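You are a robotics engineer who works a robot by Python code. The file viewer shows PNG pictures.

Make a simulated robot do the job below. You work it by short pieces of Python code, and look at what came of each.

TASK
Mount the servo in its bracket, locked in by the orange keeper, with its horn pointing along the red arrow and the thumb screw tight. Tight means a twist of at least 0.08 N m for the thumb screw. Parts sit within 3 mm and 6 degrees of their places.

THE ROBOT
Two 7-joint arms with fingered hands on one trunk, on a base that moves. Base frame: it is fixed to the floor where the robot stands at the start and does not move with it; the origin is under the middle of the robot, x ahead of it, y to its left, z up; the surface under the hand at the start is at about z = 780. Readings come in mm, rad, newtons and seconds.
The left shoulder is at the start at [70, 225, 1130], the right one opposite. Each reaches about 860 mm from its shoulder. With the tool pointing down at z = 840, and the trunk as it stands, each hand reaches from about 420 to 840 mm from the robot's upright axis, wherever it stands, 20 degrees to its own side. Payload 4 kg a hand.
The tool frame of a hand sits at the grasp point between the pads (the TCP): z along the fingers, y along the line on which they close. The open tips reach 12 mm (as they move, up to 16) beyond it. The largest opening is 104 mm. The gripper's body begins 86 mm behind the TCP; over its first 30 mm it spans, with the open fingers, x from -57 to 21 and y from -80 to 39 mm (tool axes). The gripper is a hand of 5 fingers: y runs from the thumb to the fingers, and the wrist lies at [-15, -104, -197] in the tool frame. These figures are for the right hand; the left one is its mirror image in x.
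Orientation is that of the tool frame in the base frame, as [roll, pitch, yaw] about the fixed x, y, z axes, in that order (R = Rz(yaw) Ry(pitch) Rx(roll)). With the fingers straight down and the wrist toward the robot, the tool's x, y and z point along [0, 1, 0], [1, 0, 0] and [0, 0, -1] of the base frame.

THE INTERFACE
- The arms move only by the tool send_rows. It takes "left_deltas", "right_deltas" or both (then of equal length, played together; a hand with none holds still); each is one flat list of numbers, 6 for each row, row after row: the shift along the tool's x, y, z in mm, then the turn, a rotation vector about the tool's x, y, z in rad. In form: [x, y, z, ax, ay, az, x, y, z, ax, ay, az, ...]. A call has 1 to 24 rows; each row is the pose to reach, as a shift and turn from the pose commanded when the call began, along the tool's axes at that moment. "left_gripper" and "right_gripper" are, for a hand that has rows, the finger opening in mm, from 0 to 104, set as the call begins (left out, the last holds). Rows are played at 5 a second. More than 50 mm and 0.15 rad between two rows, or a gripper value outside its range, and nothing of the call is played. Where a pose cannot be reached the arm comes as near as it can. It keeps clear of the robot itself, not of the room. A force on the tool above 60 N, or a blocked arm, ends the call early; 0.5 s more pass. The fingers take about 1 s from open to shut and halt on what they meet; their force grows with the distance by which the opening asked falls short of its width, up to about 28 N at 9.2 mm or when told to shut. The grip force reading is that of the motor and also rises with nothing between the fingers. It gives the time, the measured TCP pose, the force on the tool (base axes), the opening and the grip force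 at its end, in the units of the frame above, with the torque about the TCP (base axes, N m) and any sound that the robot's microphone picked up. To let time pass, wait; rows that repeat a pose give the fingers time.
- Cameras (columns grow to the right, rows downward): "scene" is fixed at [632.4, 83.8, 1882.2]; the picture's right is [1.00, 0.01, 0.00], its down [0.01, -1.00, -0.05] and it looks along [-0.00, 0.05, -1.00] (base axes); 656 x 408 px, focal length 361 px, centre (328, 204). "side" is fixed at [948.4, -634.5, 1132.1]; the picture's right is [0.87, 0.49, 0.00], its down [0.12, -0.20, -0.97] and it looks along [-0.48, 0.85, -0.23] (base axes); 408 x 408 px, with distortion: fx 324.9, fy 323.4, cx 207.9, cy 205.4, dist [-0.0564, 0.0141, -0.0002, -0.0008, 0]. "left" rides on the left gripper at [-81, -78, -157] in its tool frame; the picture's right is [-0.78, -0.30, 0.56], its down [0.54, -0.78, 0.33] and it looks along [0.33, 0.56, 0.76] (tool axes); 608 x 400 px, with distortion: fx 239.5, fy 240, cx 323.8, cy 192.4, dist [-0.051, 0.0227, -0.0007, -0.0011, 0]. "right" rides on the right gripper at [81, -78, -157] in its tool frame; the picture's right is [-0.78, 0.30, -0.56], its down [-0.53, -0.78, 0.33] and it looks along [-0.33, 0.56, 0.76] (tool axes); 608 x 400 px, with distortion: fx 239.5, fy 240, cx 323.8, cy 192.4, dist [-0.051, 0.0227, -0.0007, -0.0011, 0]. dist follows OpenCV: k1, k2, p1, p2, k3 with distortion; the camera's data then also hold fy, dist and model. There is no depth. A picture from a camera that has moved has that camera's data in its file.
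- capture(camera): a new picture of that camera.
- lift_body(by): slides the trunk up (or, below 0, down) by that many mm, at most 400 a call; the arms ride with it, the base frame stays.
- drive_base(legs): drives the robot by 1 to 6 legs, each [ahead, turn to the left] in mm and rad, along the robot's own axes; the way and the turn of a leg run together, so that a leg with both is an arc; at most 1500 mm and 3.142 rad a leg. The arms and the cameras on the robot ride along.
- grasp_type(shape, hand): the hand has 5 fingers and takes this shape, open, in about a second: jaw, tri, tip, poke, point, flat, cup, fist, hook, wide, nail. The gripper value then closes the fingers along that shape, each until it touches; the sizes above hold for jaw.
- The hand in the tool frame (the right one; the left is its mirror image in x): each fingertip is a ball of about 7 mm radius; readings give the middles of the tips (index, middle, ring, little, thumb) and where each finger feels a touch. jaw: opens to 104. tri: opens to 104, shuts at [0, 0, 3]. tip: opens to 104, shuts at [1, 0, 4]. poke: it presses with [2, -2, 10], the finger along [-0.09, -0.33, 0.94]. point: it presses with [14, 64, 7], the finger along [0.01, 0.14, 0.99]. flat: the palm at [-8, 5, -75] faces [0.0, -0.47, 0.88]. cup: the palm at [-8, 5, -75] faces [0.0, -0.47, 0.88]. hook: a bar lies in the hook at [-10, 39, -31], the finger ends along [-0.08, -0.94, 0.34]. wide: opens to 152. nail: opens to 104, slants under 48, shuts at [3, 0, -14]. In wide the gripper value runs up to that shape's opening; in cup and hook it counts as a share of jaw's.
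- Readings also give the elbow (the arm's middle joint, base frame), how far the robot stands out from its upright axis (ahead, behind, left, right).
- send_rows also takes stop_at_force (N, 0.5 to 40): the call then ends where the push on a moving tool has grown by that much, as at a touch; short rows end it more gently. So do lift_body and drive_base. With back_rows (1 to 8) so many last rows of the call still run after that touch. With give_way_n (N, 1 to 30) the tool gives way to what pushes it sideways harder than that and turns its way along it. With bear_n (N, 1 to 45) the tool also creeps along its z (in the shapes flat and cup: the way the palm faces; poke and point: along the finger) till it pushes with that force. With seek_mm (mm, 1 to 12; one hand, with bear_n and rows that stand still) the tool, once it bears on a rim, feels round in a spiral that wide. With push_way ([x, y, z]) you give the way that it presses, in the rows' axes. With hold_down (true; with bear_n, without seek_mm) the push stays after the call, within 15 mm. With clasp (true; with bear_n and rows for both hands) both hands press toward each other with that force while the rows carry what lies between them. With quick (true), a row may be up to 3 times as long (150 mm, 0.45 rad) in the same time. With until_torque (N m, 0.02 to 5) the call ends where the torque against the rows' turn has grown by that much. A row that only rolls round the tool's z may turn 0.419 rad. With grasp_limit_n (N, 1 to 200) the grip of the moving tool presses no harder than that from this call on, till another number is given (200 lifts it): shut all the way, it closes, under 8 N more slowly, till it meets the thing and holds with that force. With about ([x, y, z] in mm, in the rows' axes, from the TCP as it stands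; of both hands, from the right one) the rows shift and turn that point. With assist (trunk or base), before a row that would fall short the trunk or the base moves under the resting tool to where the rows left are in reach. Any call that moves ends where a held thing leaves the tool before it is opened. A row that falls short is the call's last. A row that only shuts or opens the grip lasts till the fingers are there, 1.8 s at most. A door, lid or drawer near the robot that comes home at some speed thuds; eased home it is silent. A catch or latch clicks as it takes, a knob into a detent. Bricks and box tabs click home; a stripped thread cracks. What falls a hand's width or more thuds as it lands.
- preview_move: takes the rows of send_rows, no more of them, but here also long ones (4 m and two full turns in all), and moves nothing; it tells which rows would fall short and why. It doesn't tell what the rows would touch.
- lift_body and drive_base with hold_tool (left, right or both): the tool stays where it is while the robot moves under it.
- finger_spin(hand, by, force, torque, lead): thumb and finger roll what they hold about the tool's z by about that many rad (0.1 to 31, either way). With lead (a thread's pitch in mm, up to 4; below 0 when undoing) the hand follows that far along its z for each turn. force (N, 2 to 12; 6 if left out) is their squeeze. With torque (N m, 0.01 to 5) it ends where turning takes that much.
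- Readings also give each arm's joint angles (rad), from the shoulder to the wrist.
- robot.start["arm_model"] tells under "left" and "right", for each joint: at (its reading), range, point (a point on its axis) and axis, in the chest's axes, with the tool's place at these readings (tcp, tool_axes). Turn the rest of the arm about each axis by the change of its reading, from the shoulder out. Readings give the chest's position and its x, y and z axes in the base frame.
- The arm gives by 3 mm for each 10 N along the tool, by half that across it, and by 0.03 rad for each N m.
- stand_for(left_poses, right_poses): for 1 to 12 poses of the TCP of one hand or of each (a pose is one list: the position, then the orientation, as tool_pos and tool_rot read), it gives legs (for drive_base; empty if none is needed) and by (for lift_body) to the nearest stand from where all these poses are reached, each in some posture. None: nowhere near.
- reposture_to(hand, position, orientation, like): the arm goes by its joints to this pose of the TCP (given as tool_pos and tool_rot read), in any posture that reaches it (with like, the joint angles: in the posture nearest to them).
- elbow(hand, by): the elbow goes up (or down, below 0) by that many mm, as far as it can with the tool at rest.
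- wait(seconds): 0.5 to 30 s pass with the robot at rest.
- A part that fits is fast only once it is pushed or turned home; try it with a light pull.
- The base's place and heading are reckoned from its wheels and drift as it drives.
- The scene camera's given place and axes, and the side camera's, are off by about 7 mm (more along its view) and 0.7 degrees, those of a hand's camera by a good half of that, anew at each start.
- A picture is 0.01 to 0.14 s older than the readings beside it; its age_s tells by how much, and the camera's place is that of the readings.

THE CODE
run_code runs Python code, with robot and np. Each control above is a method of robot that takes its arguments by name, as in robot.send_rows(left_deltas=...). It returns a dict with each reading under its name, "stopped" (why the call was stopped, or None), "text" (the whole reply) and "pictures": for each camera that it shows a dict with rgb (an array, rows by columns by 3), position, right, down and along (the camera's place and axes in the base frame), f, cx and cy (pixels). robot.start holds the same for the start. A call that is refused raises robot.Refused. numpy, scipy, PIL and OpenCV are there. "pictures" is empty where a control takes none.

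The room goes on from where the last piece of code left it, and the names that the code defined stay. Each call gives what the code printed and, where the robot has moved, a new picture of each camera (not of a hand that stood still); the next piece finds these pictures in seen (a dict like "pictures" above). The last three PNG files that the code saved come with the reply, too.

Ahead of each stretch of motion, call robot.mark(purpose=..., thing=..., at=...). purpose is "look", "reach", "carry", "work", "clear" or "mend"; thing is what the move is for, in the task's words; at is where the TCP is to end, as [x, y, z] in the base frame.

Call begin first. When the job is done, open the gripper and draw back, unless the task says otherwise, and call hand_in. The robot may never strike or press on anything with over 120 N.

Request:
begin()

```text
The code runs in /workdir/runs/start0.
time_s: 0.0
left_tool_pos: [502.0, 384.4, 1077.4]
left_tool_rot: [-3.14, 0.0, 1.571]
left_contact_force: [0.5, 0.0, 0.2]
left_torque: [-0.02, 0.01, 0.02]
left_gripper_width: 103.6
left_gripper_force: 0.0
left_shape: jaw
left_fingertips: [[-6.5, 58.2, 2.8], [10.6, 59.6, 4.4], [27.7, 59.9, -0.7], [43.1, 56.9, -18.5], [-0.6, -59.2, 3.0]]
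left_joint angles: [0.948, 1.068, -0.236, 1.925, 1.145, -1.82, 0.438]
left_elbow: [214.0, 515.3, 1053.0]
right_tool_pos: [516.4, -38.0, 1124.7]
right_tool_rot: [-3.14, 0.0, 1.571]
right_contact_force: [-0.4, -0.6, 0.3]
right_torque: [0.02, -0.05, 0.04]
right_gripper_width: 103.8
right_gripper_force: 0.0
right_shape: jaw
right_fingertips: [[6.7, 58.0, 2.6], [-11.3, 58.9, 4.4], [-27.8, 58.9, 0.7], [-42.6, 56.9, -18.9], [0.5, -59.3, 2.3]]
right_joint angles: [1.702, 0.367, -1.108, 1.803, -2.002, 1.908, -1.892]
right_elbow: [382.5, -328.1, 1180.8]
trunk travel left (down, up): [-625.0, 315.0]
robot x, y, heading: [-6.5, 0.4, -0.0]
stands out: [593.0, 270.0, 590.0, 397.0]
chest position: [-1.1, 0.6, 1131.4]
chest axes: [[1.0, 0.0, -0.0002], [0.0, 1.0, -0.0001], [0.0002, 0.0001, 1.0]]
at 0 s; pictures: scene, right, left, side
```

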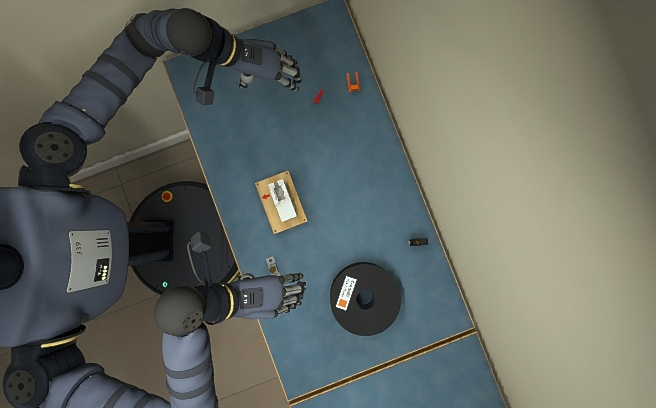

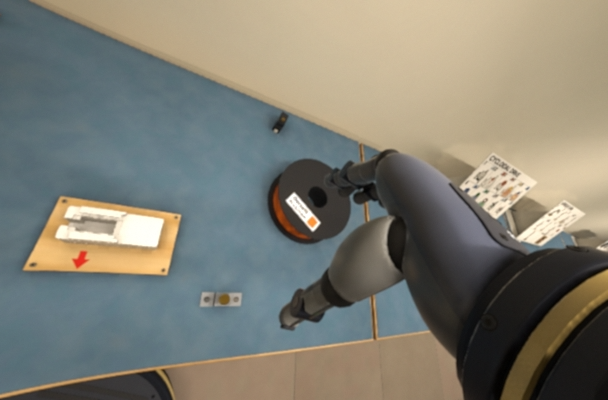

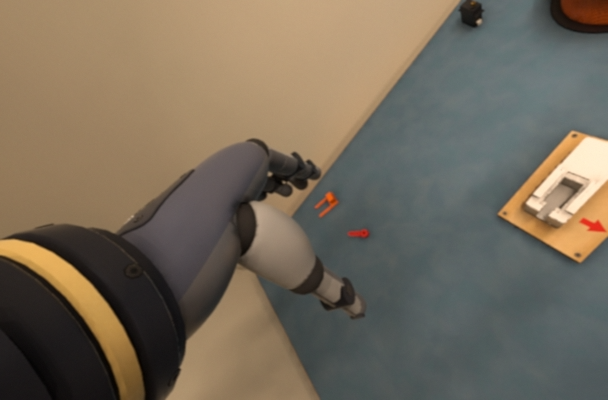

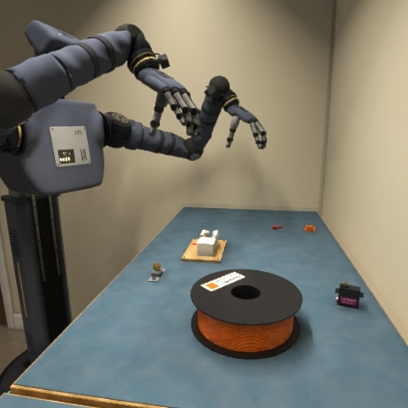

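```python
from PIL import Image
import cv2, os
print(robot.start.keys())
P0=robot.start['pictures']
for k,v in P0.items():
    print(k,{a:(b if a!='rgb' else b.shape) for a,b in v.items()})
def crop(p,box,s,name):
    im=Image.fromarray(p['rgb'] if isinstance(p,dict) else p).crop(box)
    im=im.resize((im.width*s,im.height*s),Image.BICUBIC); im.save(name); return im
crop(P0['scene'],(230,50,450,300),5,'a.png')
crop(P0['right'],(10,170,260,330),5,'b.png')
crop(P0['side'],(130,200,380,330),5,'c.png')
print(robot.start['arm_model'])
```

```text
dict_keys(['stopped', 'text', 'time_s', 'left_tool_pos', 'left_tool_rot', 'left_contact_force', 'left_torque', 'left_gripper_width', 'left_gripper_force', 'left_shape', 'left_fingertips', 'left_joint angles', 'left_elbow', 'right_tool_pos', 'right_tool_rot', 'right_contact_force', 'right_torque', 'right_gripper_width', 'right_gripper_force', 'right_shape', 'right_fingertips', 'right_joint angles', 'right_elbow', 'trunk travel left (down, up)', 'robot x, y, heading', 'stands out', 'chest position', 'chest axes', 'pictures', 'arm_model'])
scene {'position': array([ 632.4,   83.8, 1882.2]), 'right': array([1.    , 0.0063, 0.    ]), 'down': array([ 0.0063, -0.9986, -0.0528]), 'along': array([-3.000e-04,  5.280e-02, -9.986e-01]), 'f': 361.3, 'cx': 328.0, 'cy': 204.0, 'age_s': 0.052, 'rgb': (408, 656, 3)}
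right {'position': array([ 438.3,   45.2, 1283.3]), 'right': array([ 0.2959, -0.7774,  0.555 ]), 'down': array([-0.7776, -0.5335, -0.3327]), 'along': array([ 0.5548, -0.3331, -0.7624]), 'f': 239.5, 'cx': 323.8, 'cy': 192.4, 'fy': 240.0, 'dist': array([-0.051 ,  0.0227, -0.0007, -0.0011,  0.    ]), 'model': 'radial', 'age_s': 0.03, 'rgb': (400, 608, 3)}
left {'position': array([ 423. ,  305.5, 1234.9]), 'right': array([-0.2956, -0.7768, -0.5561]), 'down': array([-0.7771,  0.5341, -0.333 ]), 'along': array([ 0.5557,  0.3337, -0.7615]), 'f': 239.5, 'cx': 323.8, 'cy': 192.4, 'fy': 240.0, 'dist': array([-0.051 ,  0.0227, -0.0007, -0.0011,  0.    ]), 'model': 'radial', 'age_s': 0.049, 'rgb': (400, 608, 3)}
side {'position': array([ 948.4, -634.5, 1132.1]), 'right': array([0.8696, 0.4938, 0.    ]), 'down': array([ 0.1153, -0.2031, -0.9724]), 'along': array([-0.4801,  0.8455, -0.2335]), 'f': 324.9, 'cx': 207.9, 'cy': 205.4, 'fy': 323.4, 'dist': array([-0.0564,  0.0141, -0.0002, -0.0008,  0.    ]), 'model': 'radial', 'age_s': 0.041, 'rgb': (408, 408, 3)}
{'left': {'at': [0.94684, 1.06727, -0.23614, 1.92597, 1.14529, -1.82108, 0.43825], 'range': [[-1.15192, 2.96706], [-0.40143, 2.56563], [-2.56563, 2.56563], [0.03491, 2.51327], [-2.86234, 2.86234], [-2.00713, 2.00713], [-3.00197, 3.00197]], 'point': [[69.8, 154.8, 0.1], [69.8, 224.8, 0.1], [108.6, 311.6, -27.8], [213.7, 511.6, -79.5], [280.9, 486.6, -8.1], [397.3, 400.0, 144.9], [430.4, 400.1, 100.9]], 'axis': [[0.0, -1.0, -0.0001], [0.5841, -0.0001, 0.8117], [-0.3916, -0.8759, 0.2817], [0.5546, -0.469, -0.6873], [-0.5522, 0.4105, -0.7257], [-0.3379, -0.9059, -0.2552], [-0.6016, -0.0006, 0.7988]], 'slides': [False, False, False, False, False, False, False], 'tcp': [501.8, 385.1, -52.4], 'tool_axes': [[-0.0011, 1.0, -0.0001], [1.0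, 0.0011, -0.0002], [-0.0002, -0.0001, -1.0]]}, 'right': {'at': [1.70222, 0.36582, -1.10828, 1.80258, -2.00119, 1.9073, -1.89194], 'range': [[-1.15192, 2.96706], [-0.40143, 2.56563], [-2.56563, 2.56563], [0.03491, 2.51327], [-2.86234, 2.86234], [-2.00713, 2.00713], [-3.00197, 3.00197]], 'point': [[69.8, -155.2, 0.1], [69.8, -225.2, 0.0], [161.4, -260.6, 12.2], [380.5, -326.5, 50.1], [403.6, -240.8, 98.7], [411.8, -52.0, 192.2], [444.9, -52.0, 148.2]], 'axis': [[0.0, -1.0, -0.0001], [0.1312, 0.0001, -0.9914], [0.9258, -0.3577, 0.1224], [-0.2756, -0.4168, 0.8662], [0.0391, 0.8955, 0.4433], [-0.7579, 0.3157, -0.5709], [0.6018, 0.0003, -0.7987]], 'slides': [False, False, False, False, False, False, False], 'tcp': [516.2, -36.9, -5.1], 'tool_axes': [[-0.0002, 1.0, 0.0003], [1.0, 0.0002, -0.0001], [-0.0001, 0.0003, -1.0]]}}
at 0 s; pictures: a.png, b.png, c.png
```

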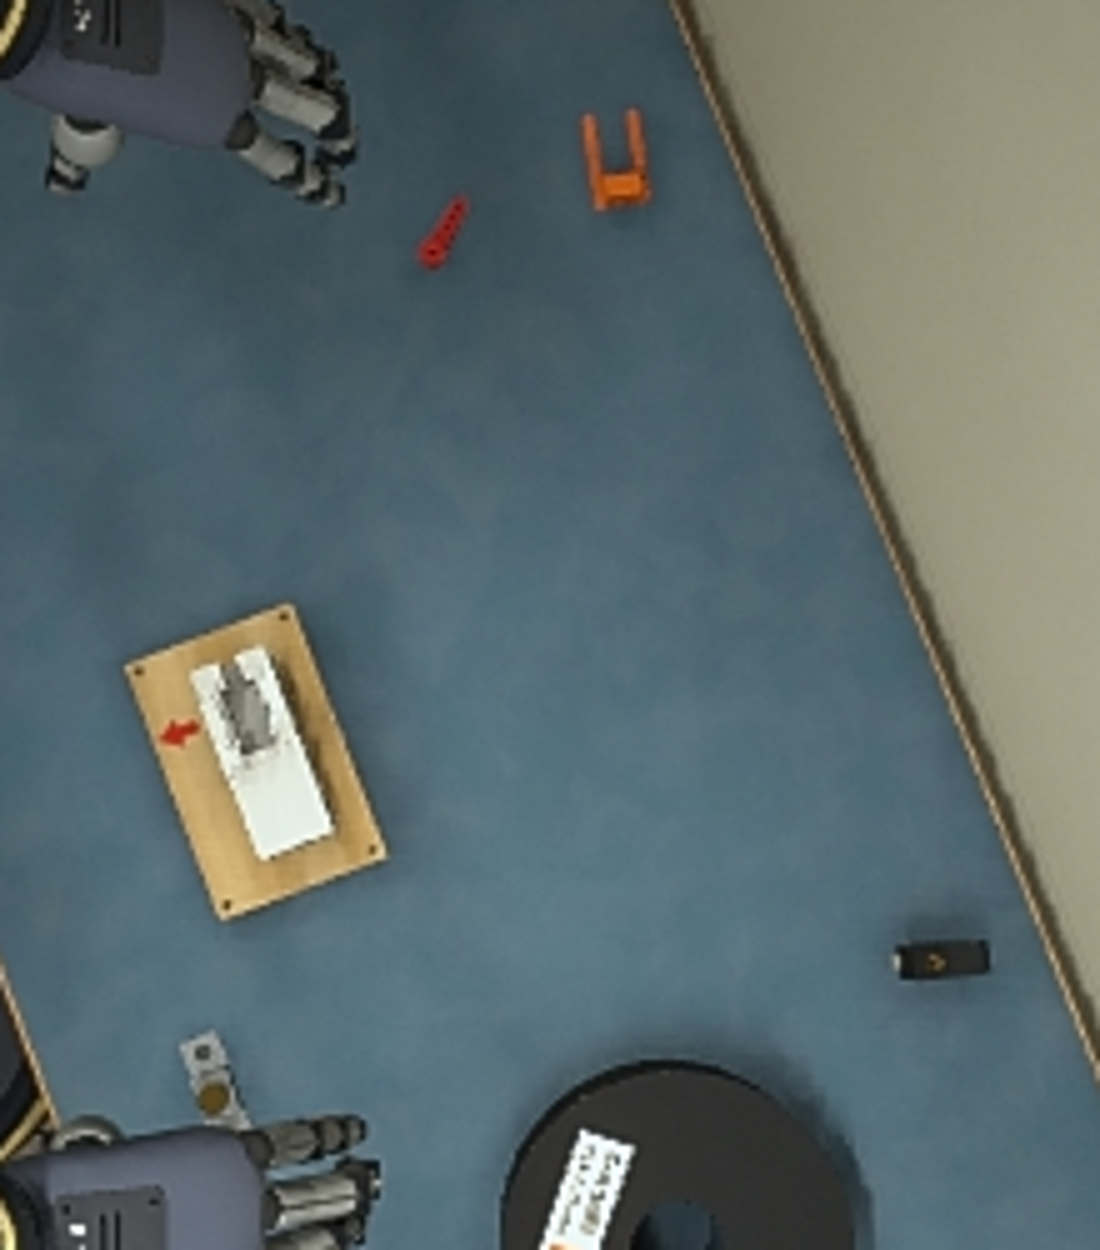

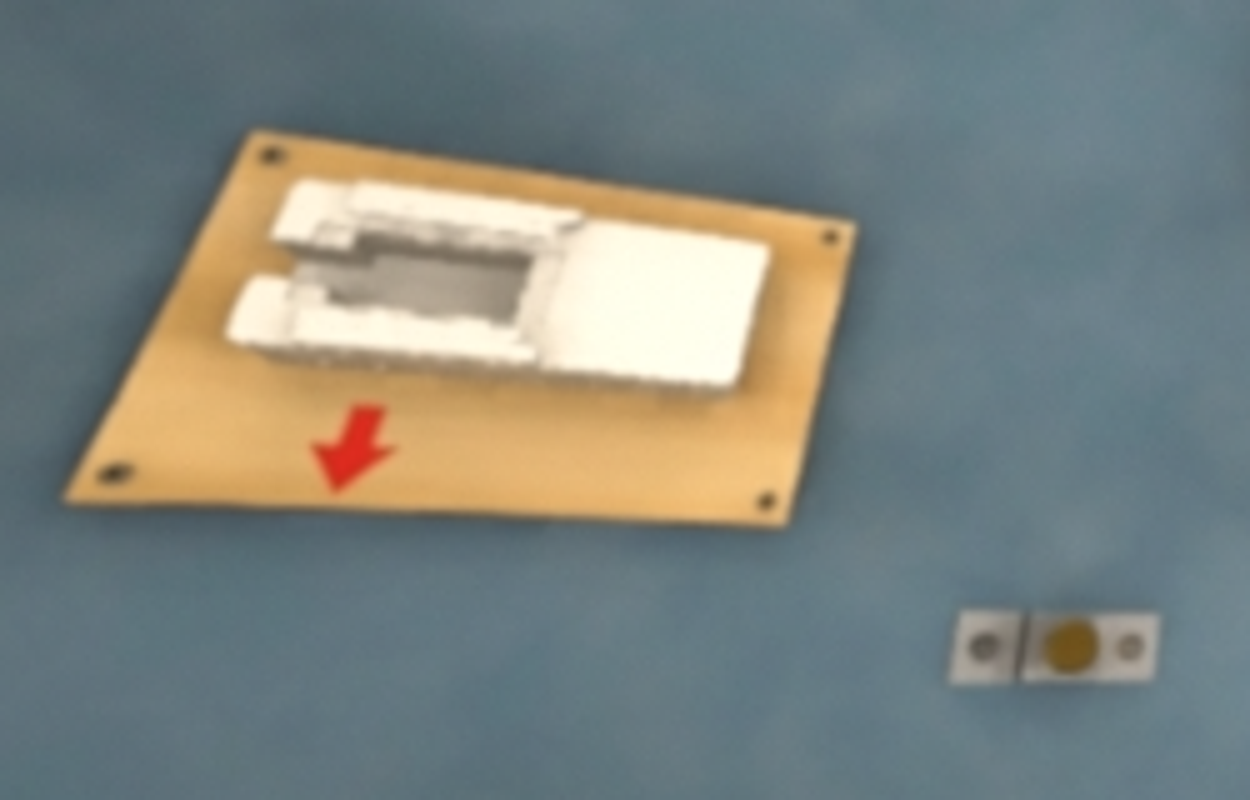

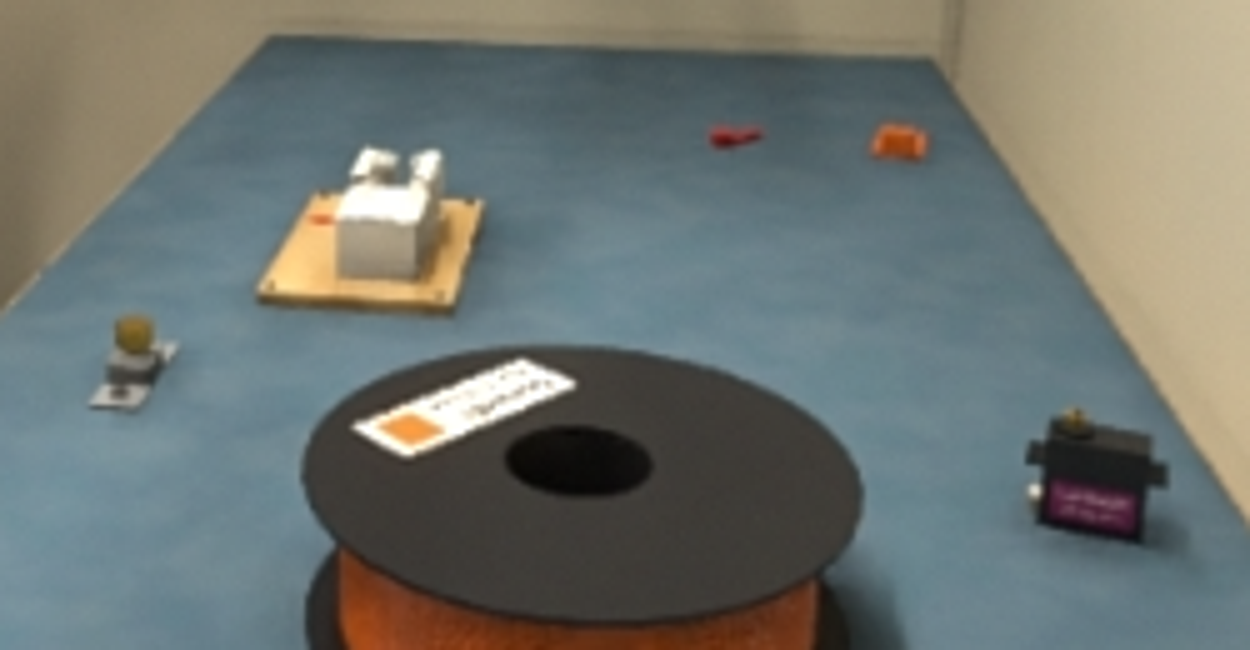

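```python
def cap(cam,n=6):
    ps=[robot.capture(camera=cam)['pictures'][cam] for i in range(n)]
    p=dict(ps[-1]); p['rgb']=np.clip(np.mean([q['rgb'].astype(float) for q in ps],0)+.5,0,255).astype(np.uint8)
    return p
A0={c:cap(c) for c in ['scene','side','left','right']}
crop(A0['left'],(485,120,608,275),8,'a.png')
crop(A0['left'],(300,180,385,250),12,'b.png')
crop(A0['right'],(45,190,180,275),10,'c.png')
```

```text
at 0 s; pictures: a.png, b.png, c.png
```

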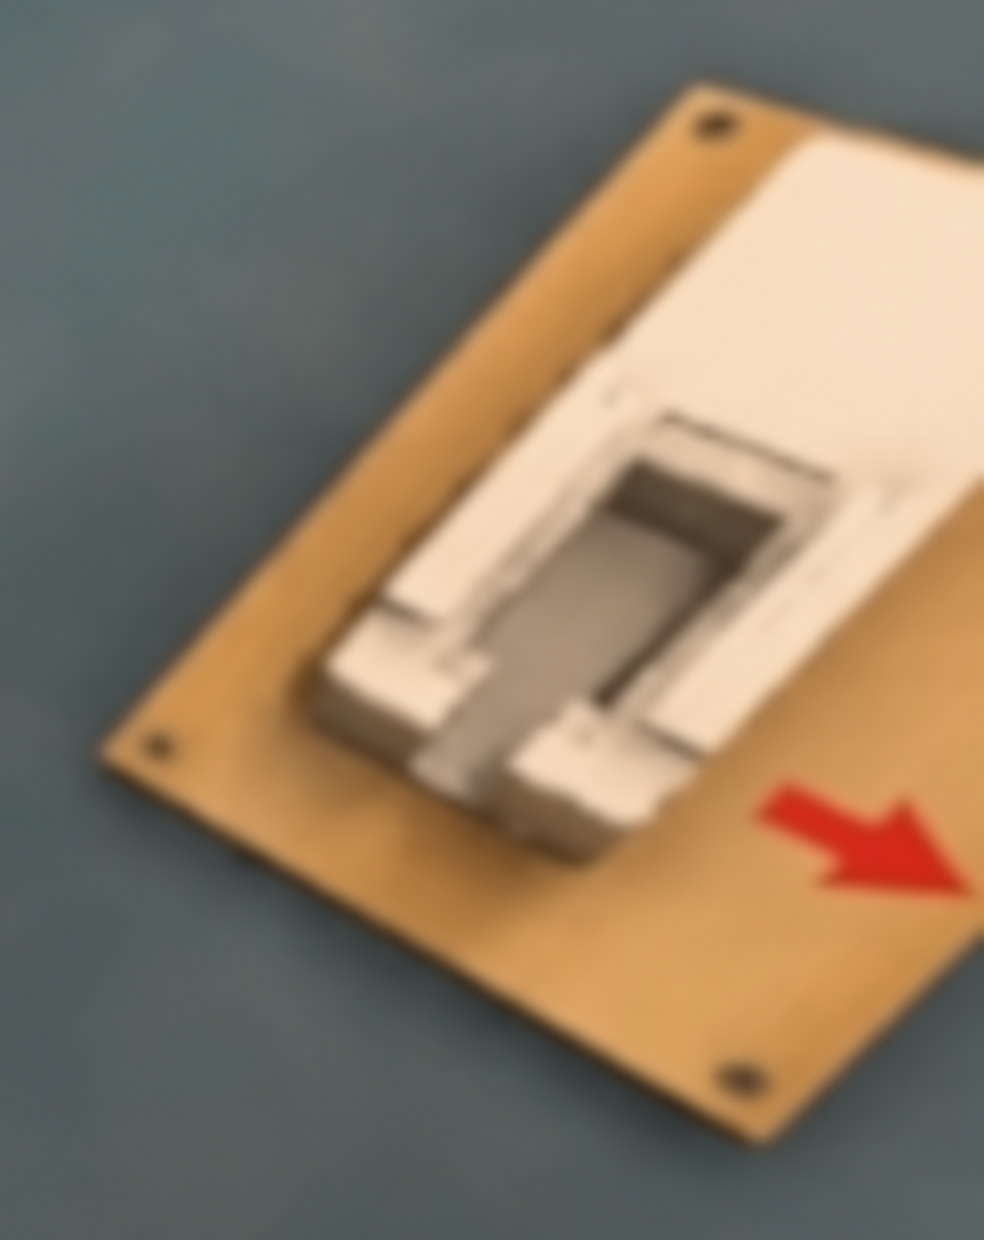

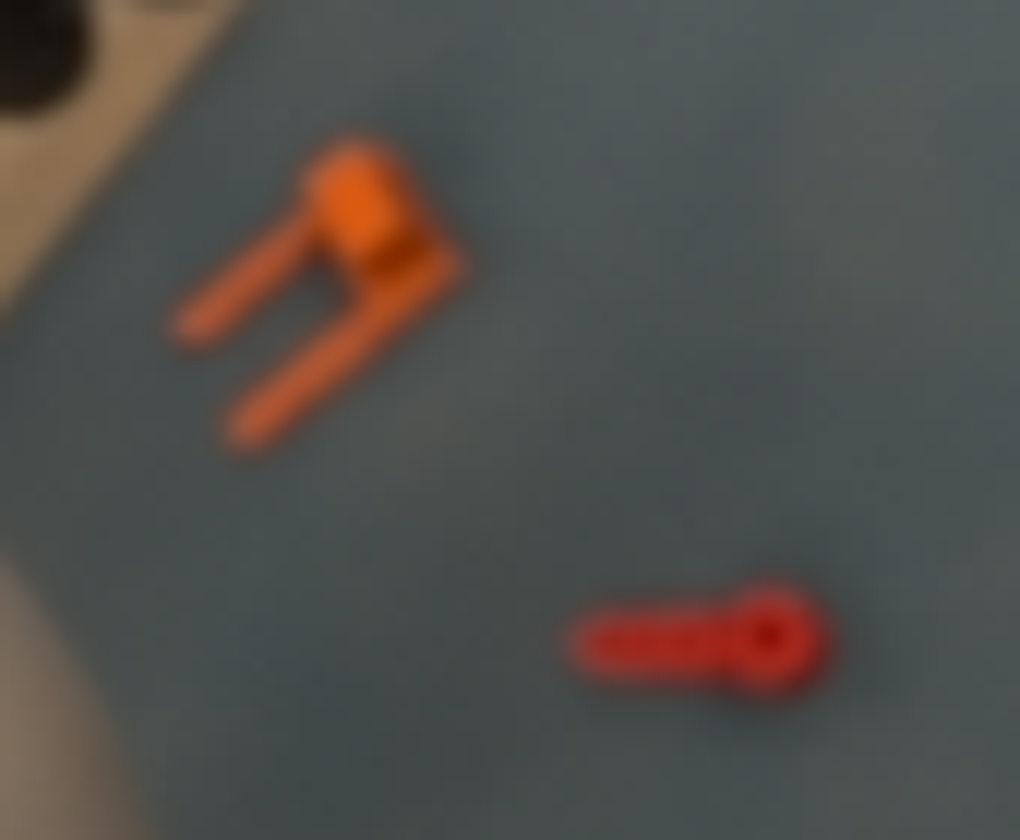

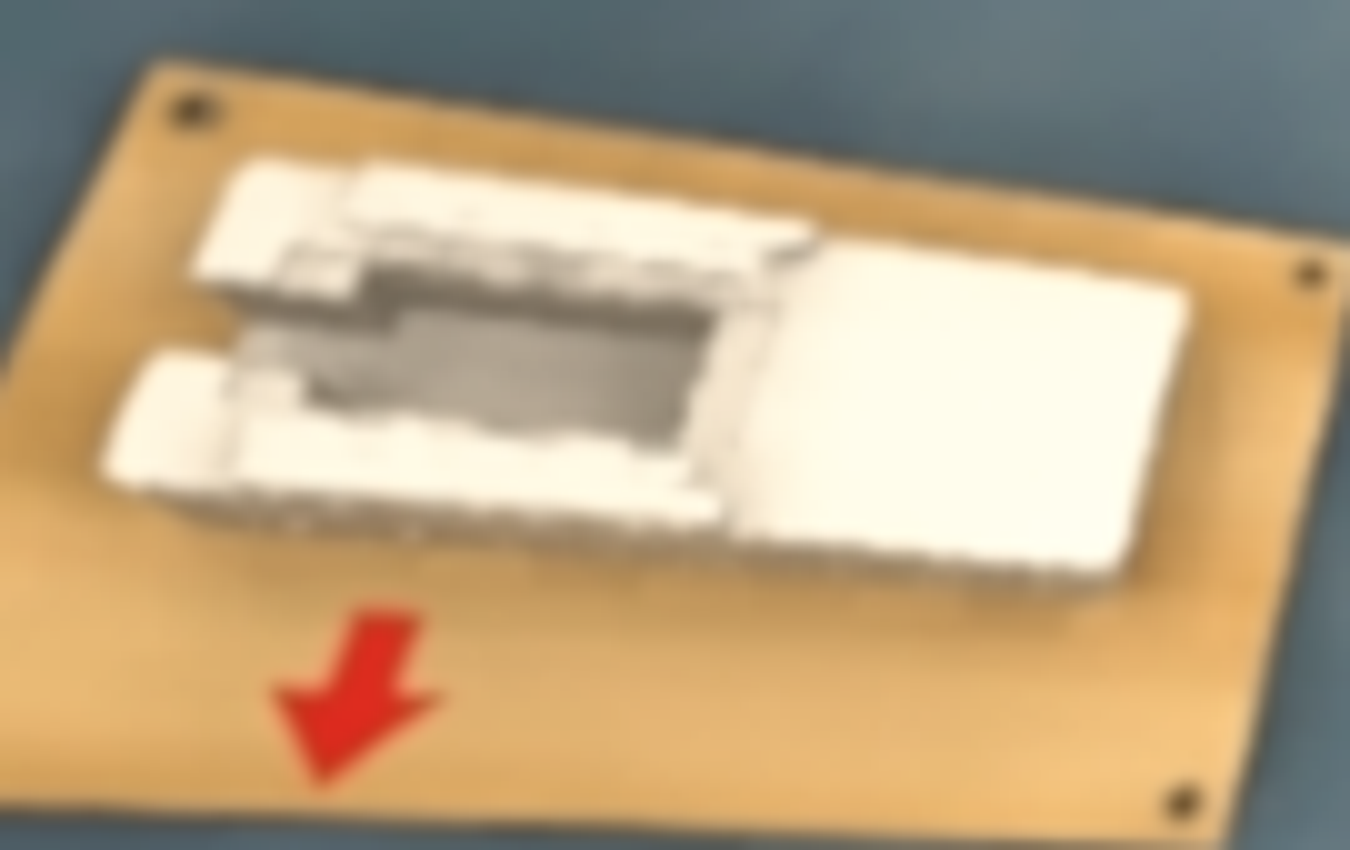

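```python
from scipy.spatial.transform import Rotation as Rot
from scipy.optimize import least_squares
np.set_printoptions(precision=2,suppress=True,linewidth=160)
def Kd(p):
    K=np.array([[p['f'],0,p['cx']],[0,p.get('fy',p['f']),p['cy']],[0,0,1.]]); d=np.array(p.get('dist',np.zeros(5)),float); return K,d
def Rc(p): return np.array([p['right'],p['down'],p['along']]).T
def ray(p,uv):
    K,d=Kd(p); q=cv2.undistortPointsIter(np.array([[uv]],float),K,d,None,None,(3,50,1e-9))[0,0]
    v=Rc(p)@np.array([q[0],q[1],1]); return v/np.linalg.norm(v)
def onz(p,uv,z):
    v=ray(p,uv); o=np.array(p['position']); return o+v*(z-o[2])/v[2]
def proj(p,X):
    X=np.atleast_2d(np.array(X,float)); K,d=Kd(p); c=(X-p['position'])@Rc(p)
    return cv2.projectPoints(c,np.zeros(3),np.zeros(3),K,d)[0][:,0]
def tri(obs):
    A=np.zeros((3,3));b=np.zeros(3)
    for p,uv in obs:
        v=ray(p,uv);M=np.eye(3)-np.outer(v,v);A+=M;b+=M@p['position']
    X=np.linalg.solve(A,b); return X,[proj(p,X)[0]-uv for p,uv in obs]
from PIL import ImageDraw
def gcrop(p,box,s,name,step=5,pts=None,gain=None,lines=None):
    a=p['rgb']
    if gain: a=(255*(a/255.)**gain).astype(np.uint8)
    im=Image.fromarray(a).crop(box); im=im.resize((im.width*s,im.height*s),Image.BICUBIC); d=ImageDraw.Draw(im)
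    f=lambda u,v:((u-box[0]+.5)*s,(v-box[1]+.5)*s)
    if step:
      for u in range(box[0],box[2]):
        if u%step==0: x=f(u,0)[0]; d.line([x,0,x,8],fill='cyan'); d.text((x-8,10),str(u),fill='cyan')
      for v in range(box[1],box[3]):
        if v%step==0: y=f(0,v)[1]; d.line([0,y,8,y],fill='cyan'); d.text((10,y-5),str(v),fill='cyan')
    if pts is not None:
        for u,v in pts:
            x,y=f(u,v); d.line([x-4,y,x+4,y],fill='lime'); d.line([x,y-4,x,y+4],fill='lime')
    if lines is not None:
        for L in lines: d.line([f(u,v) for u,v in L],fill='lime')
    if name: im.save(name)
    return im
def hcat(ims,name):
    W=sum(i.width for i in ims);H=max(i.height for i in ims);o=Image.new('RGB',(W,H));x=0
    for i in ims:o.paste(i,(x,0));x+=i.width
    o.save(name)
hcat([gcrop(A0['side'],(328,275,372,315),14,None,gain=.6),gcrop(A0['scene'],(400,225,436,257),14,None,gain=.6)],'a.png')
hcat([gcrop(A0['left'],(450,0,495,35),14,None,gain=.6),gcrop(A0['right'],(262,105,298,140),14,None,gain=.6)],'b.png')
hcat([gcrop(A0['side'],(175,222,235,268),14,None),gcrop(A0['side'],(143,255,171,288),14,None)],'c.png')
```

```text
at 0 s; pictures: a.png, b.png, c.png
```

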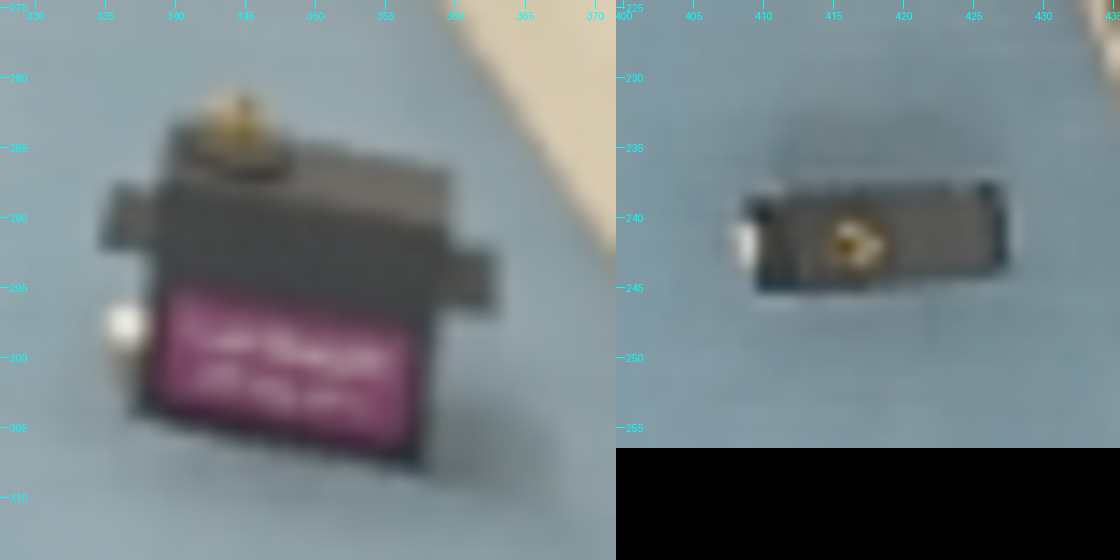

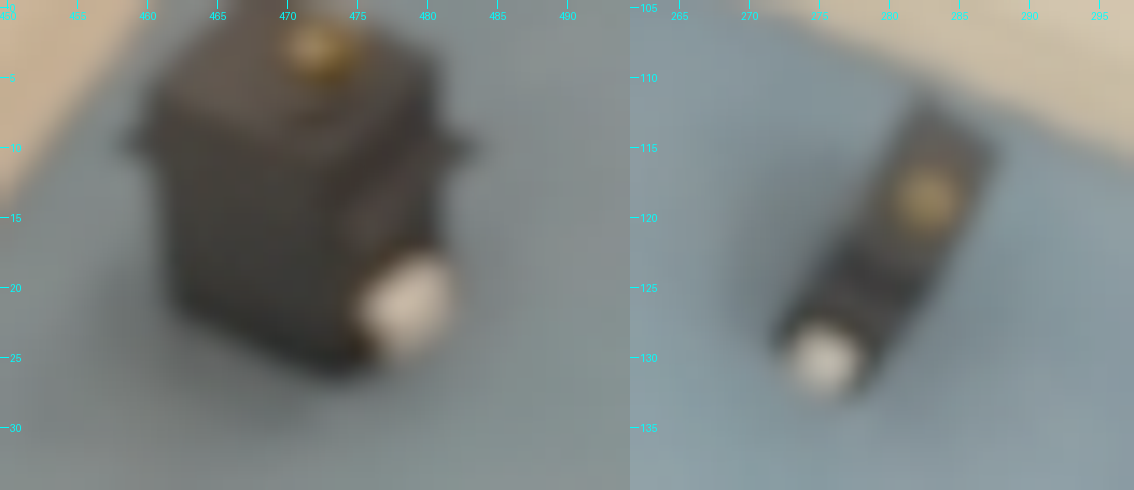

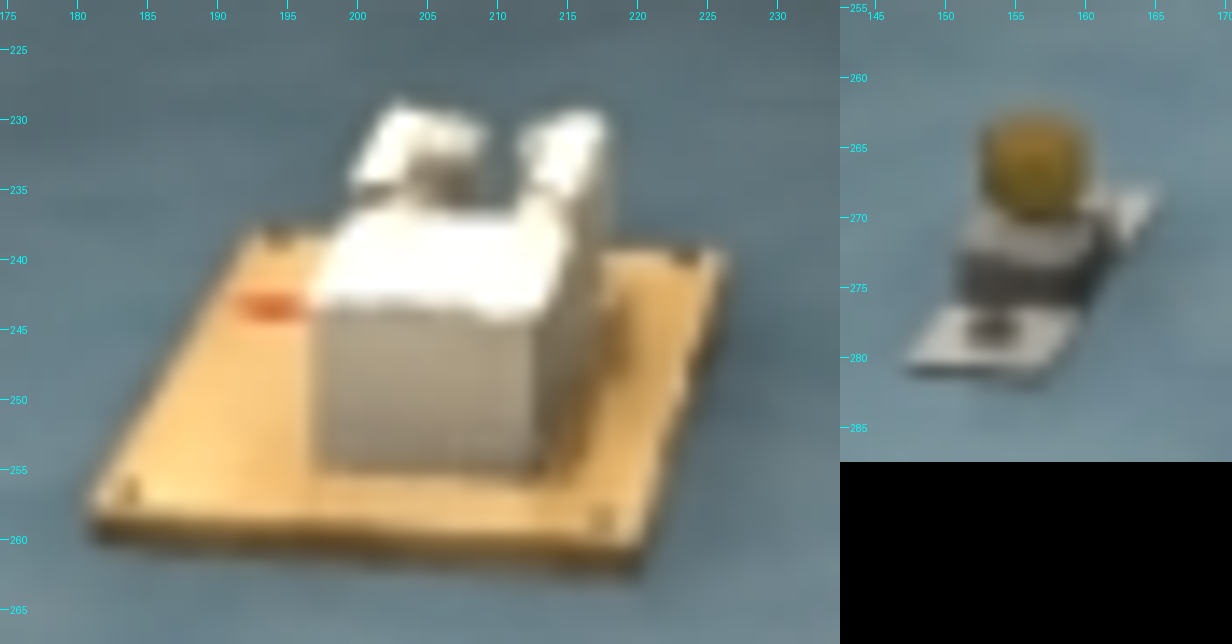

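```python
def blob(p,uv,r=3,dark=True,ch=None):
    a=p['rgb'].astype(float); g=a.mean(2) if ch is None else a@np.array(ch)
    u,v=uv
    for it in range(4):
        u0,v0=int(round(u)),int(round(v)); R=int(np.ceil(r))+1
        ys,xs=np.mgrid[max(v0-R,0):v0+R+1,max(u0-R,0):u0+R+1]; w=g[ys,xs]; m=np.hypot(xs-u,ys-v)<=r
        if dark: w=-w
        t=np.percentile(w[m],50); t=t+.25*(w[m].max()-t); w=np.clip(w-t,0,None)*m
        u,v=(w*xs).sum()/w.sum(),(w*ys).sum()/w.sum()
    return np.array([u,v])
# board screws: A: slot end/arrow side; B slot end/far; C deck end/far; D deck end/arrow side
g0={'scene':dict(A=(257.2,183.8),B=(286.3,172.8),C=(304.2,219.5),D=(275,230.5)),
'right':dict(A=(32.5,264),B=(63.8,200.6),C=(175.5,216.9),D=(162.8,269.7)),
'left':dict(A=(577.3,254.5),B=(504.3,212.8),C=(574,135.1)),
'side':dict(A=(194.3,238.3),B=(223.4,239.8),C=(217.4,258.7),D=(183.6,256.7))}
O0={}
for c,dd in g0.items():
    for k,uv in dd.items():
        O0[c,k]=np.array(uv) if c=='side' else blob(A0[c],uv,1.8 if c=='scene' else 2.8,ch=(1,0,0))
        print(c,k,O0[c,k])
O0['scene','shaft']=np.array([416.7,241.9]);O0['side','shaft']=np.array([344.7,282.3]);O0['left','shaft']=np.array([472.2,2.9]);O0['right','shaft']=np.array([282.7,118.6])
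O0['scene','screw']=np.array([272.2,269]);O0['side','screw']=np.array([156.3,264]);O0['right','screw']=np.array([223.8,298.8])
O0['scene','horn']=np.array([316,100.1]);O0['left','horn']=np.array([363.7,232.6]);O0['side','horn']=np.array([273.8,226.5])
O0['scene','keep']=np.array([354,86.6]);O0['left','keep']=np.array([329.2,196.5]);O0['side','keep']=np.array([309.6,225.6])
for k in ['A','B','C','D','shaft','screw','horn','keep']:
    X,e=tri([(A0[c],O0[c,k]) for c in A0 if (c,k) in O0]); print(k,X,np.round(e,1).tolist())
```

```text
scene A [257.19 183.9 ]
scene B [286.31 172.98]
scene C [304.  219.5]
scene D [274.95 230.54]
right A [ 32.29 264.39]
right B [ 63.86 200.53]
right C [175.66 217.01]
right D [162.85 269.89]
left A [577.44 254.57]
left B [504.37 212.91]
left C [574.06 135.25]
side A [194.3 238.3]
side B [223.4 239.8]
side C [217.4 258.7]
side D [183.6 256.7]
A [424.05 195.85 790.79] [[2.3, 1.8], [-0.8, -0.8], [0.9, 5.7], [-0.7, -2.2]]
B [510.93 229.46 790.53] [[2.0, 1.9], [-0.8, -0.8], [0.2, 4.6], [-0.4, -2.3]]
C [564.89  89.44 790.01] [[1.7, 1.6], [-0.6, -1.2], [0.3, 4.8], [0.1, -1.6]]
D [475.16  58.13 785.65] [[1.1, 0.7], [-0.9, -0.1], [-2.4, -0.4]]
shaft [893.08  25.7  827.78] [[0.9, 1.8], [-1.0, -1.3], [-0.3, 4.4], [0.6, -1.7]]
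screw [470.59 -53.94 805.93] [[0.7, 0.4], [-0.8, -0.2], [-1.4, -0.2]]
horn [601.14 455.04 788.07] [[2.6, 2.2], [-0.5, -0.9], [-1.1, 3.9]]
keep [717.69 493.81 798.27] [[2.8, 2.3], [-1.0, -0.8], [-1.4, 3.2]]
at 0 s; pictures: none, as the robot has not moved
```

```python
def Rtool(az,tilt_y=0,tilt_x=0):
    a=np.radians(az); y=np.array([np.cos(a),np.sin(a),0]); z=np.array([0,0,-1.]); x=np.cross(y,z)
    return np.array([x,y,z]).T@Rot.from_rotvec([np.radians(tilt_x),np.radians(tilt_y),0]).as_matrix()
def eul(R): return Rot.from_matrix(R).as_euler('xyz').tolist()
def pose6(p,R): return [float(v) for v in p]+eul(R)
print(eul(Rtool(0)))
AM=robot.start['arm_model']
def fk(h,q):
    m=AM[h]; R=np.eye(3); t=np.zeros(3); pts=[]
    for i in range(7):
        p=np.array(m['point'][i]); pts.append(R@p+t)
        Ri=Rot.from_rotvec(np.array(m['axis'][i])/np.linalg.norm(m['axis'][i])*(q[i]-m['at'][i])).as_matrix()
        t=R@(p-Ri@p)+t; R=R@Ri
    return R@np.array(m['tcp'])+t, R@np.array(m['tool_axes']).T, np.array(pts)
print(fk('right',robot.start['right_joint angles']))
tests={'servo93':('right',[908,25,820],93),'servo3':('right',[908,25,820],3),'brk21':('right',[480,175,840],21),'screw':('right',[470,-54,810],21),
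'keep7':('left',[718,494,795],7),'keep-83':('left',[718,494,795],-83),'horn-30':('left',[601,455,790],-30),'hornp111':('left',[478,185,840],111),'keepp':('left',[505,105,830],21)}
for k,(h,p,az) in tests.items():
    r=robot.stand_for(**{h+'_poses':[pose6(p,Rtool(az))]}); print(k,r['text'] if isinstance(r,dict) else r)
r=robot.stand_for(right_poses=[pose6(tests[k][1],Rtool(tests[k][2])) for k in ['servo93','brk21','screw']],left_poses=[pose6(tests[k][1],Rtool(tests[k][2])) for k in ['keep7','horn-30','hornp111','keepp']]); print(r)
r=robot.stand_for(right_poses=[pose6(tests[k][1],Rtool(tests[k][2])) for k in ['servo93','brk21']]); print(r)
crop(A0['side'],(0,0,408,408),3,'a.png'); crop(A0['scene'],(0,0,500,408),3,'b.png')
```

```text
[3.141592653589793, 0.0, 1.5707963267948966]
(array([516.43, -37.55,  -5.04]), array([[ 0.,  1.,  0.],
       [ 1., -0., -0.],
       [ 0.,  0., -1.]]), array([[  69.8 , -155.2 ,    0.1 ],
       [  69.8 , -225.2 ,    0.  ],
       [ 161.36, -260.71,   12.17],
       [ 380.39, -326.87,   50.02],
       [ 403.55, -241.21,   98.65],
       [ 411.89,  -52.44,  192.2 ],
       [ 445.02,  -52.5 ,  148.22]]))
servo93 legs: [[0.0, 0.244], [309.2, 0.0], [0.0, 0.017]]
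by: 0.0
servo3 legs: [[300.0, 0.0]]
by: 0.0
brk21 legs: []
by: 0.0
screw legs: []
by: 0.0
keep7 legs: [[150.0, 0.0]]
by: 0.0
keep-83 legs: [[0.0, 0.588], [270.4, 0.0], [0.0, -0.588]]
by: 0.0
horn-30 legs: [[75.0, 0.0]]
by: 0.0
hornp111 legs: []
by: 0.0
keepp legs: []
by: 0.0
{'stopped': None, 'text': 'legs: [[375.0, 0.0], [0.0, 0.262]]\nby: 300.0', 'legs': [[375.0, 0.0], [0.0, 0.262]], 'by': 300.0, 'pictures': {}}
{'stopped': None, 'text': 'legs: [[225.0, 0.0], [0.0, 0.524]]\nby: -100.0', 'legs': [[225.0, 0.0], [0.0, 0.524]], 'by': -100.0, 'pictures': {}}
at 0 s; pictures: scene, side, a.png, b.png
```

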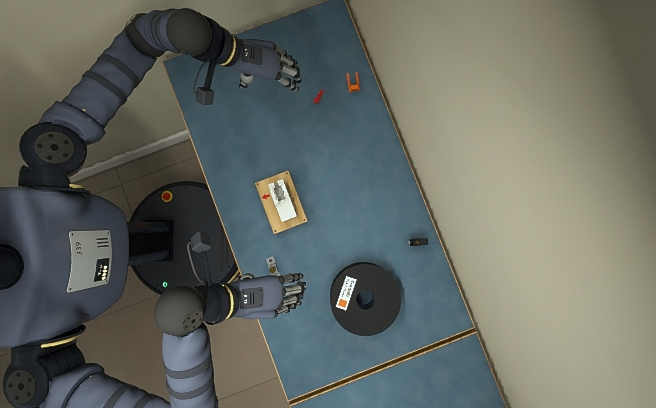

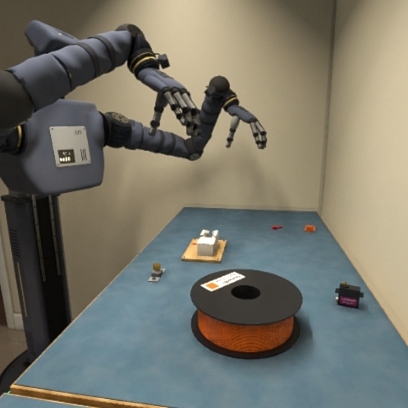

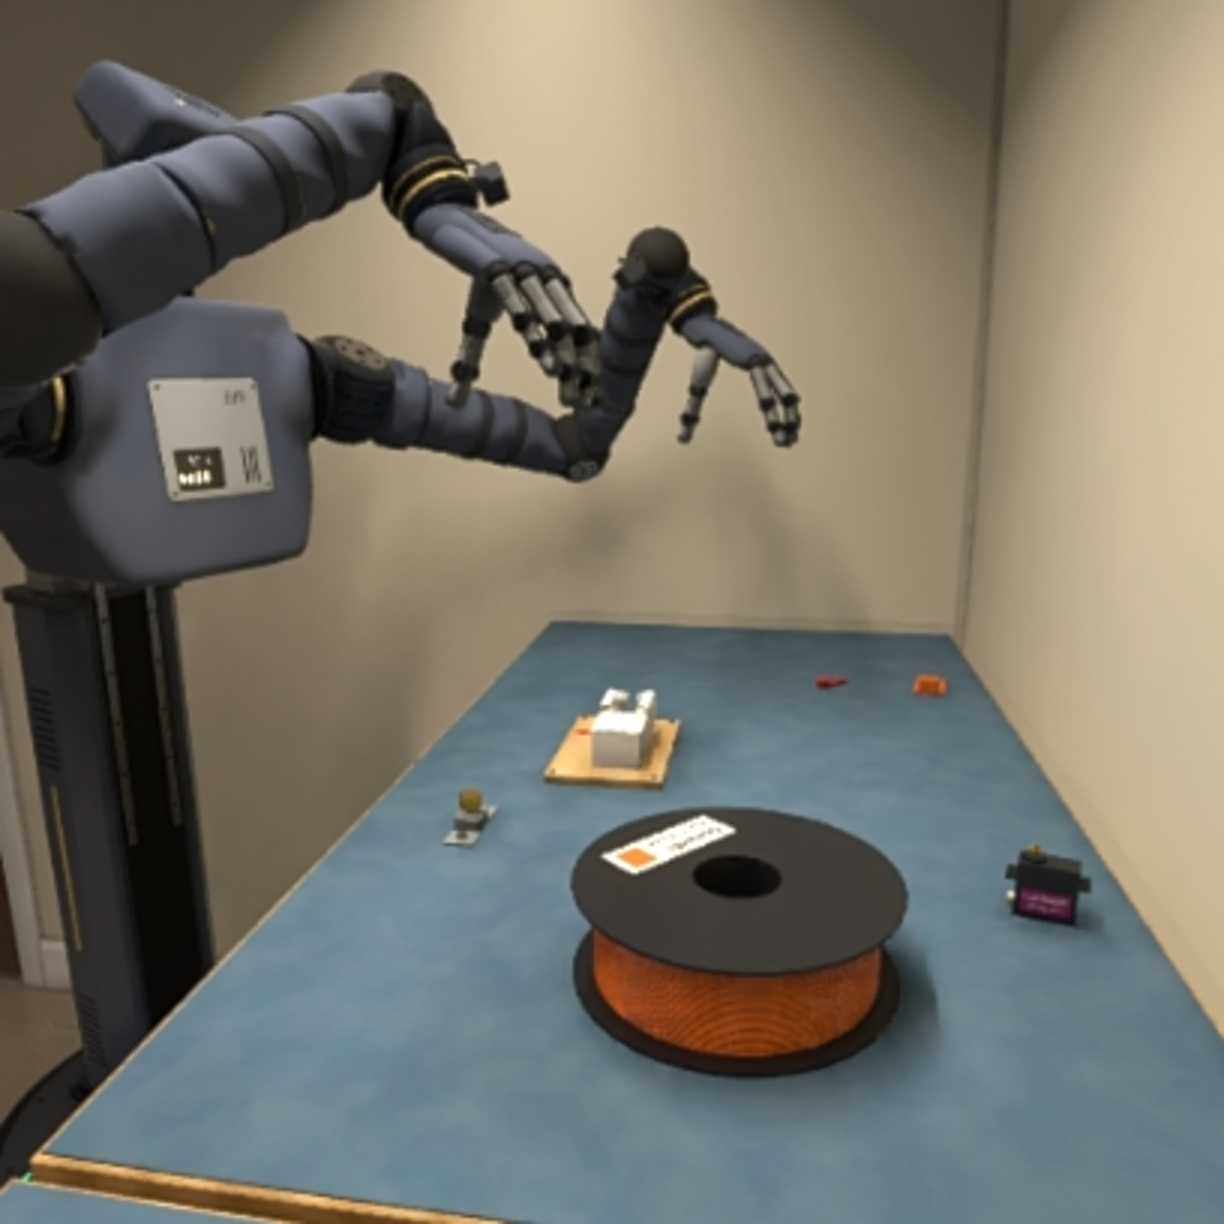

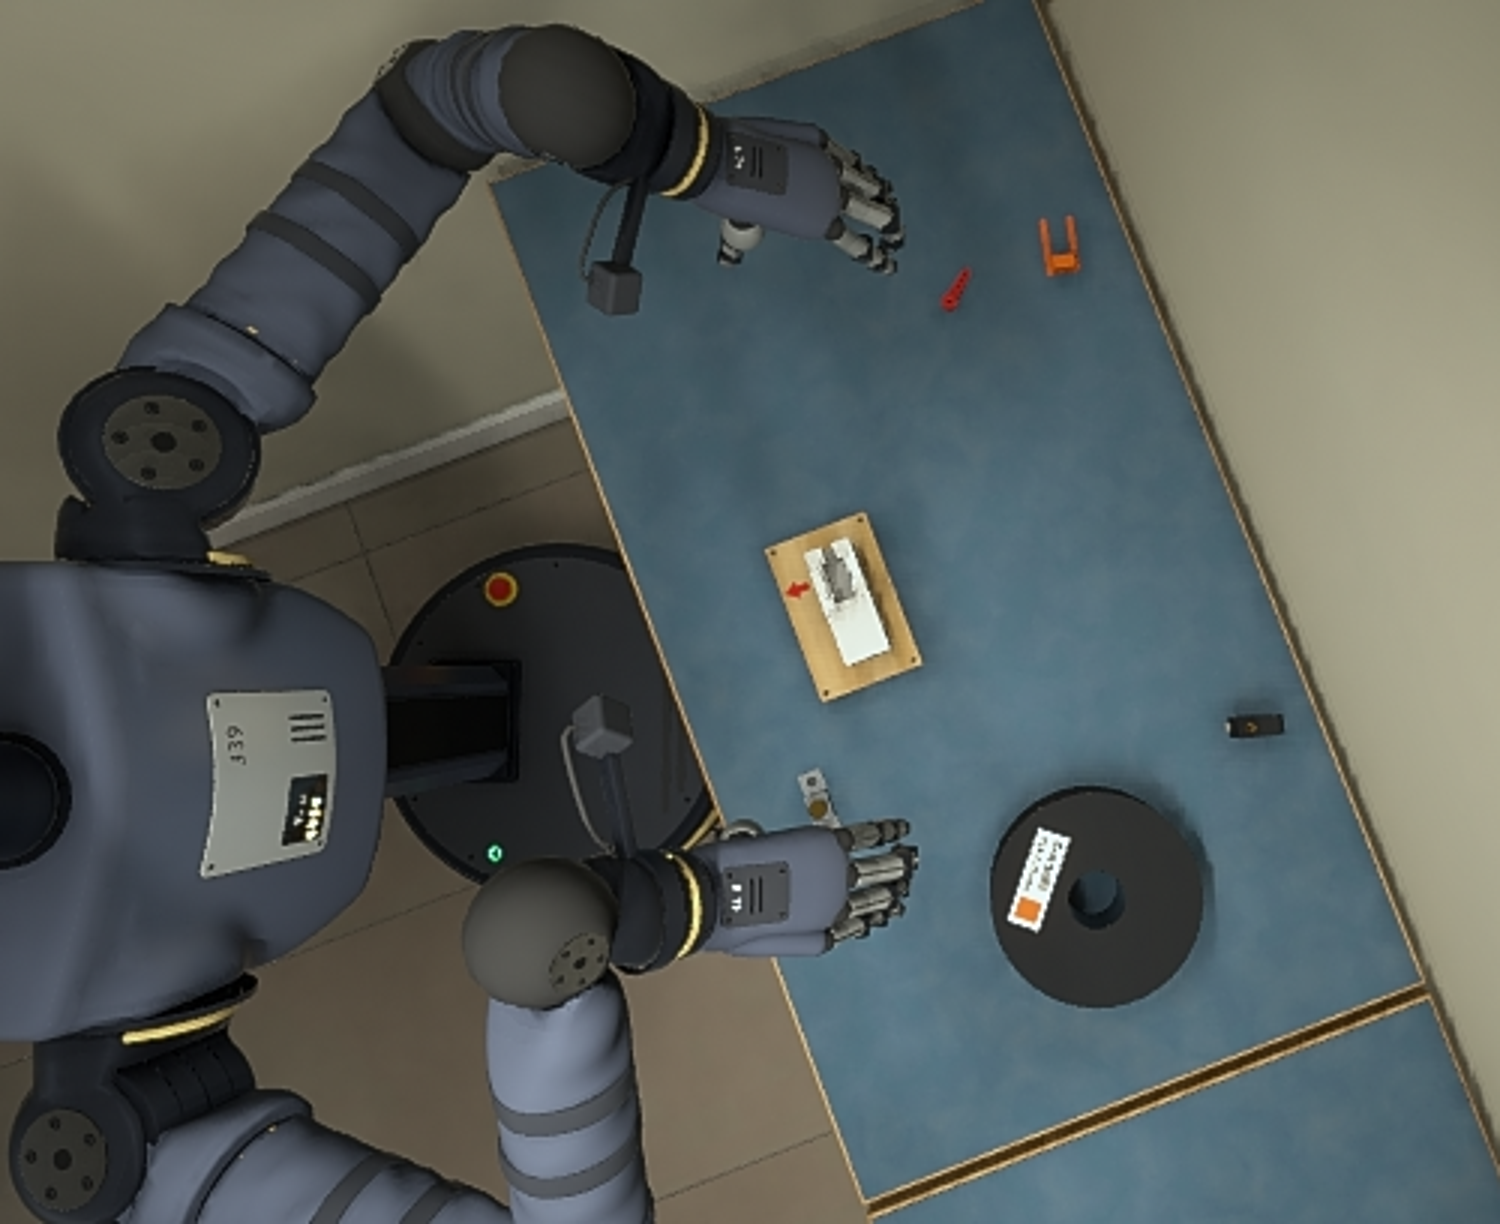

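```python
hcat([gcrop(A0['side'],(295,175,345,235),10,None),gcrop(A0['side'],(165,190,215,230),10,None)],'a.png')
hcat([gcrop(A0['scene'],(410,215,460,265),12,None),gcrop(A0['scene'],(150,35,220,150),7,None,step=10)],'b.png')
hcat([gcrop(A0['scene'],(328,270,368,315),10,None),gcrop(A0['right'],(280,185,330,240),10,None),gcrop(A0['side'],(195,266,250,296),10,None)],'c.png')
```

```text
at 0 s; pictures: a.png, b.png, c.png
```

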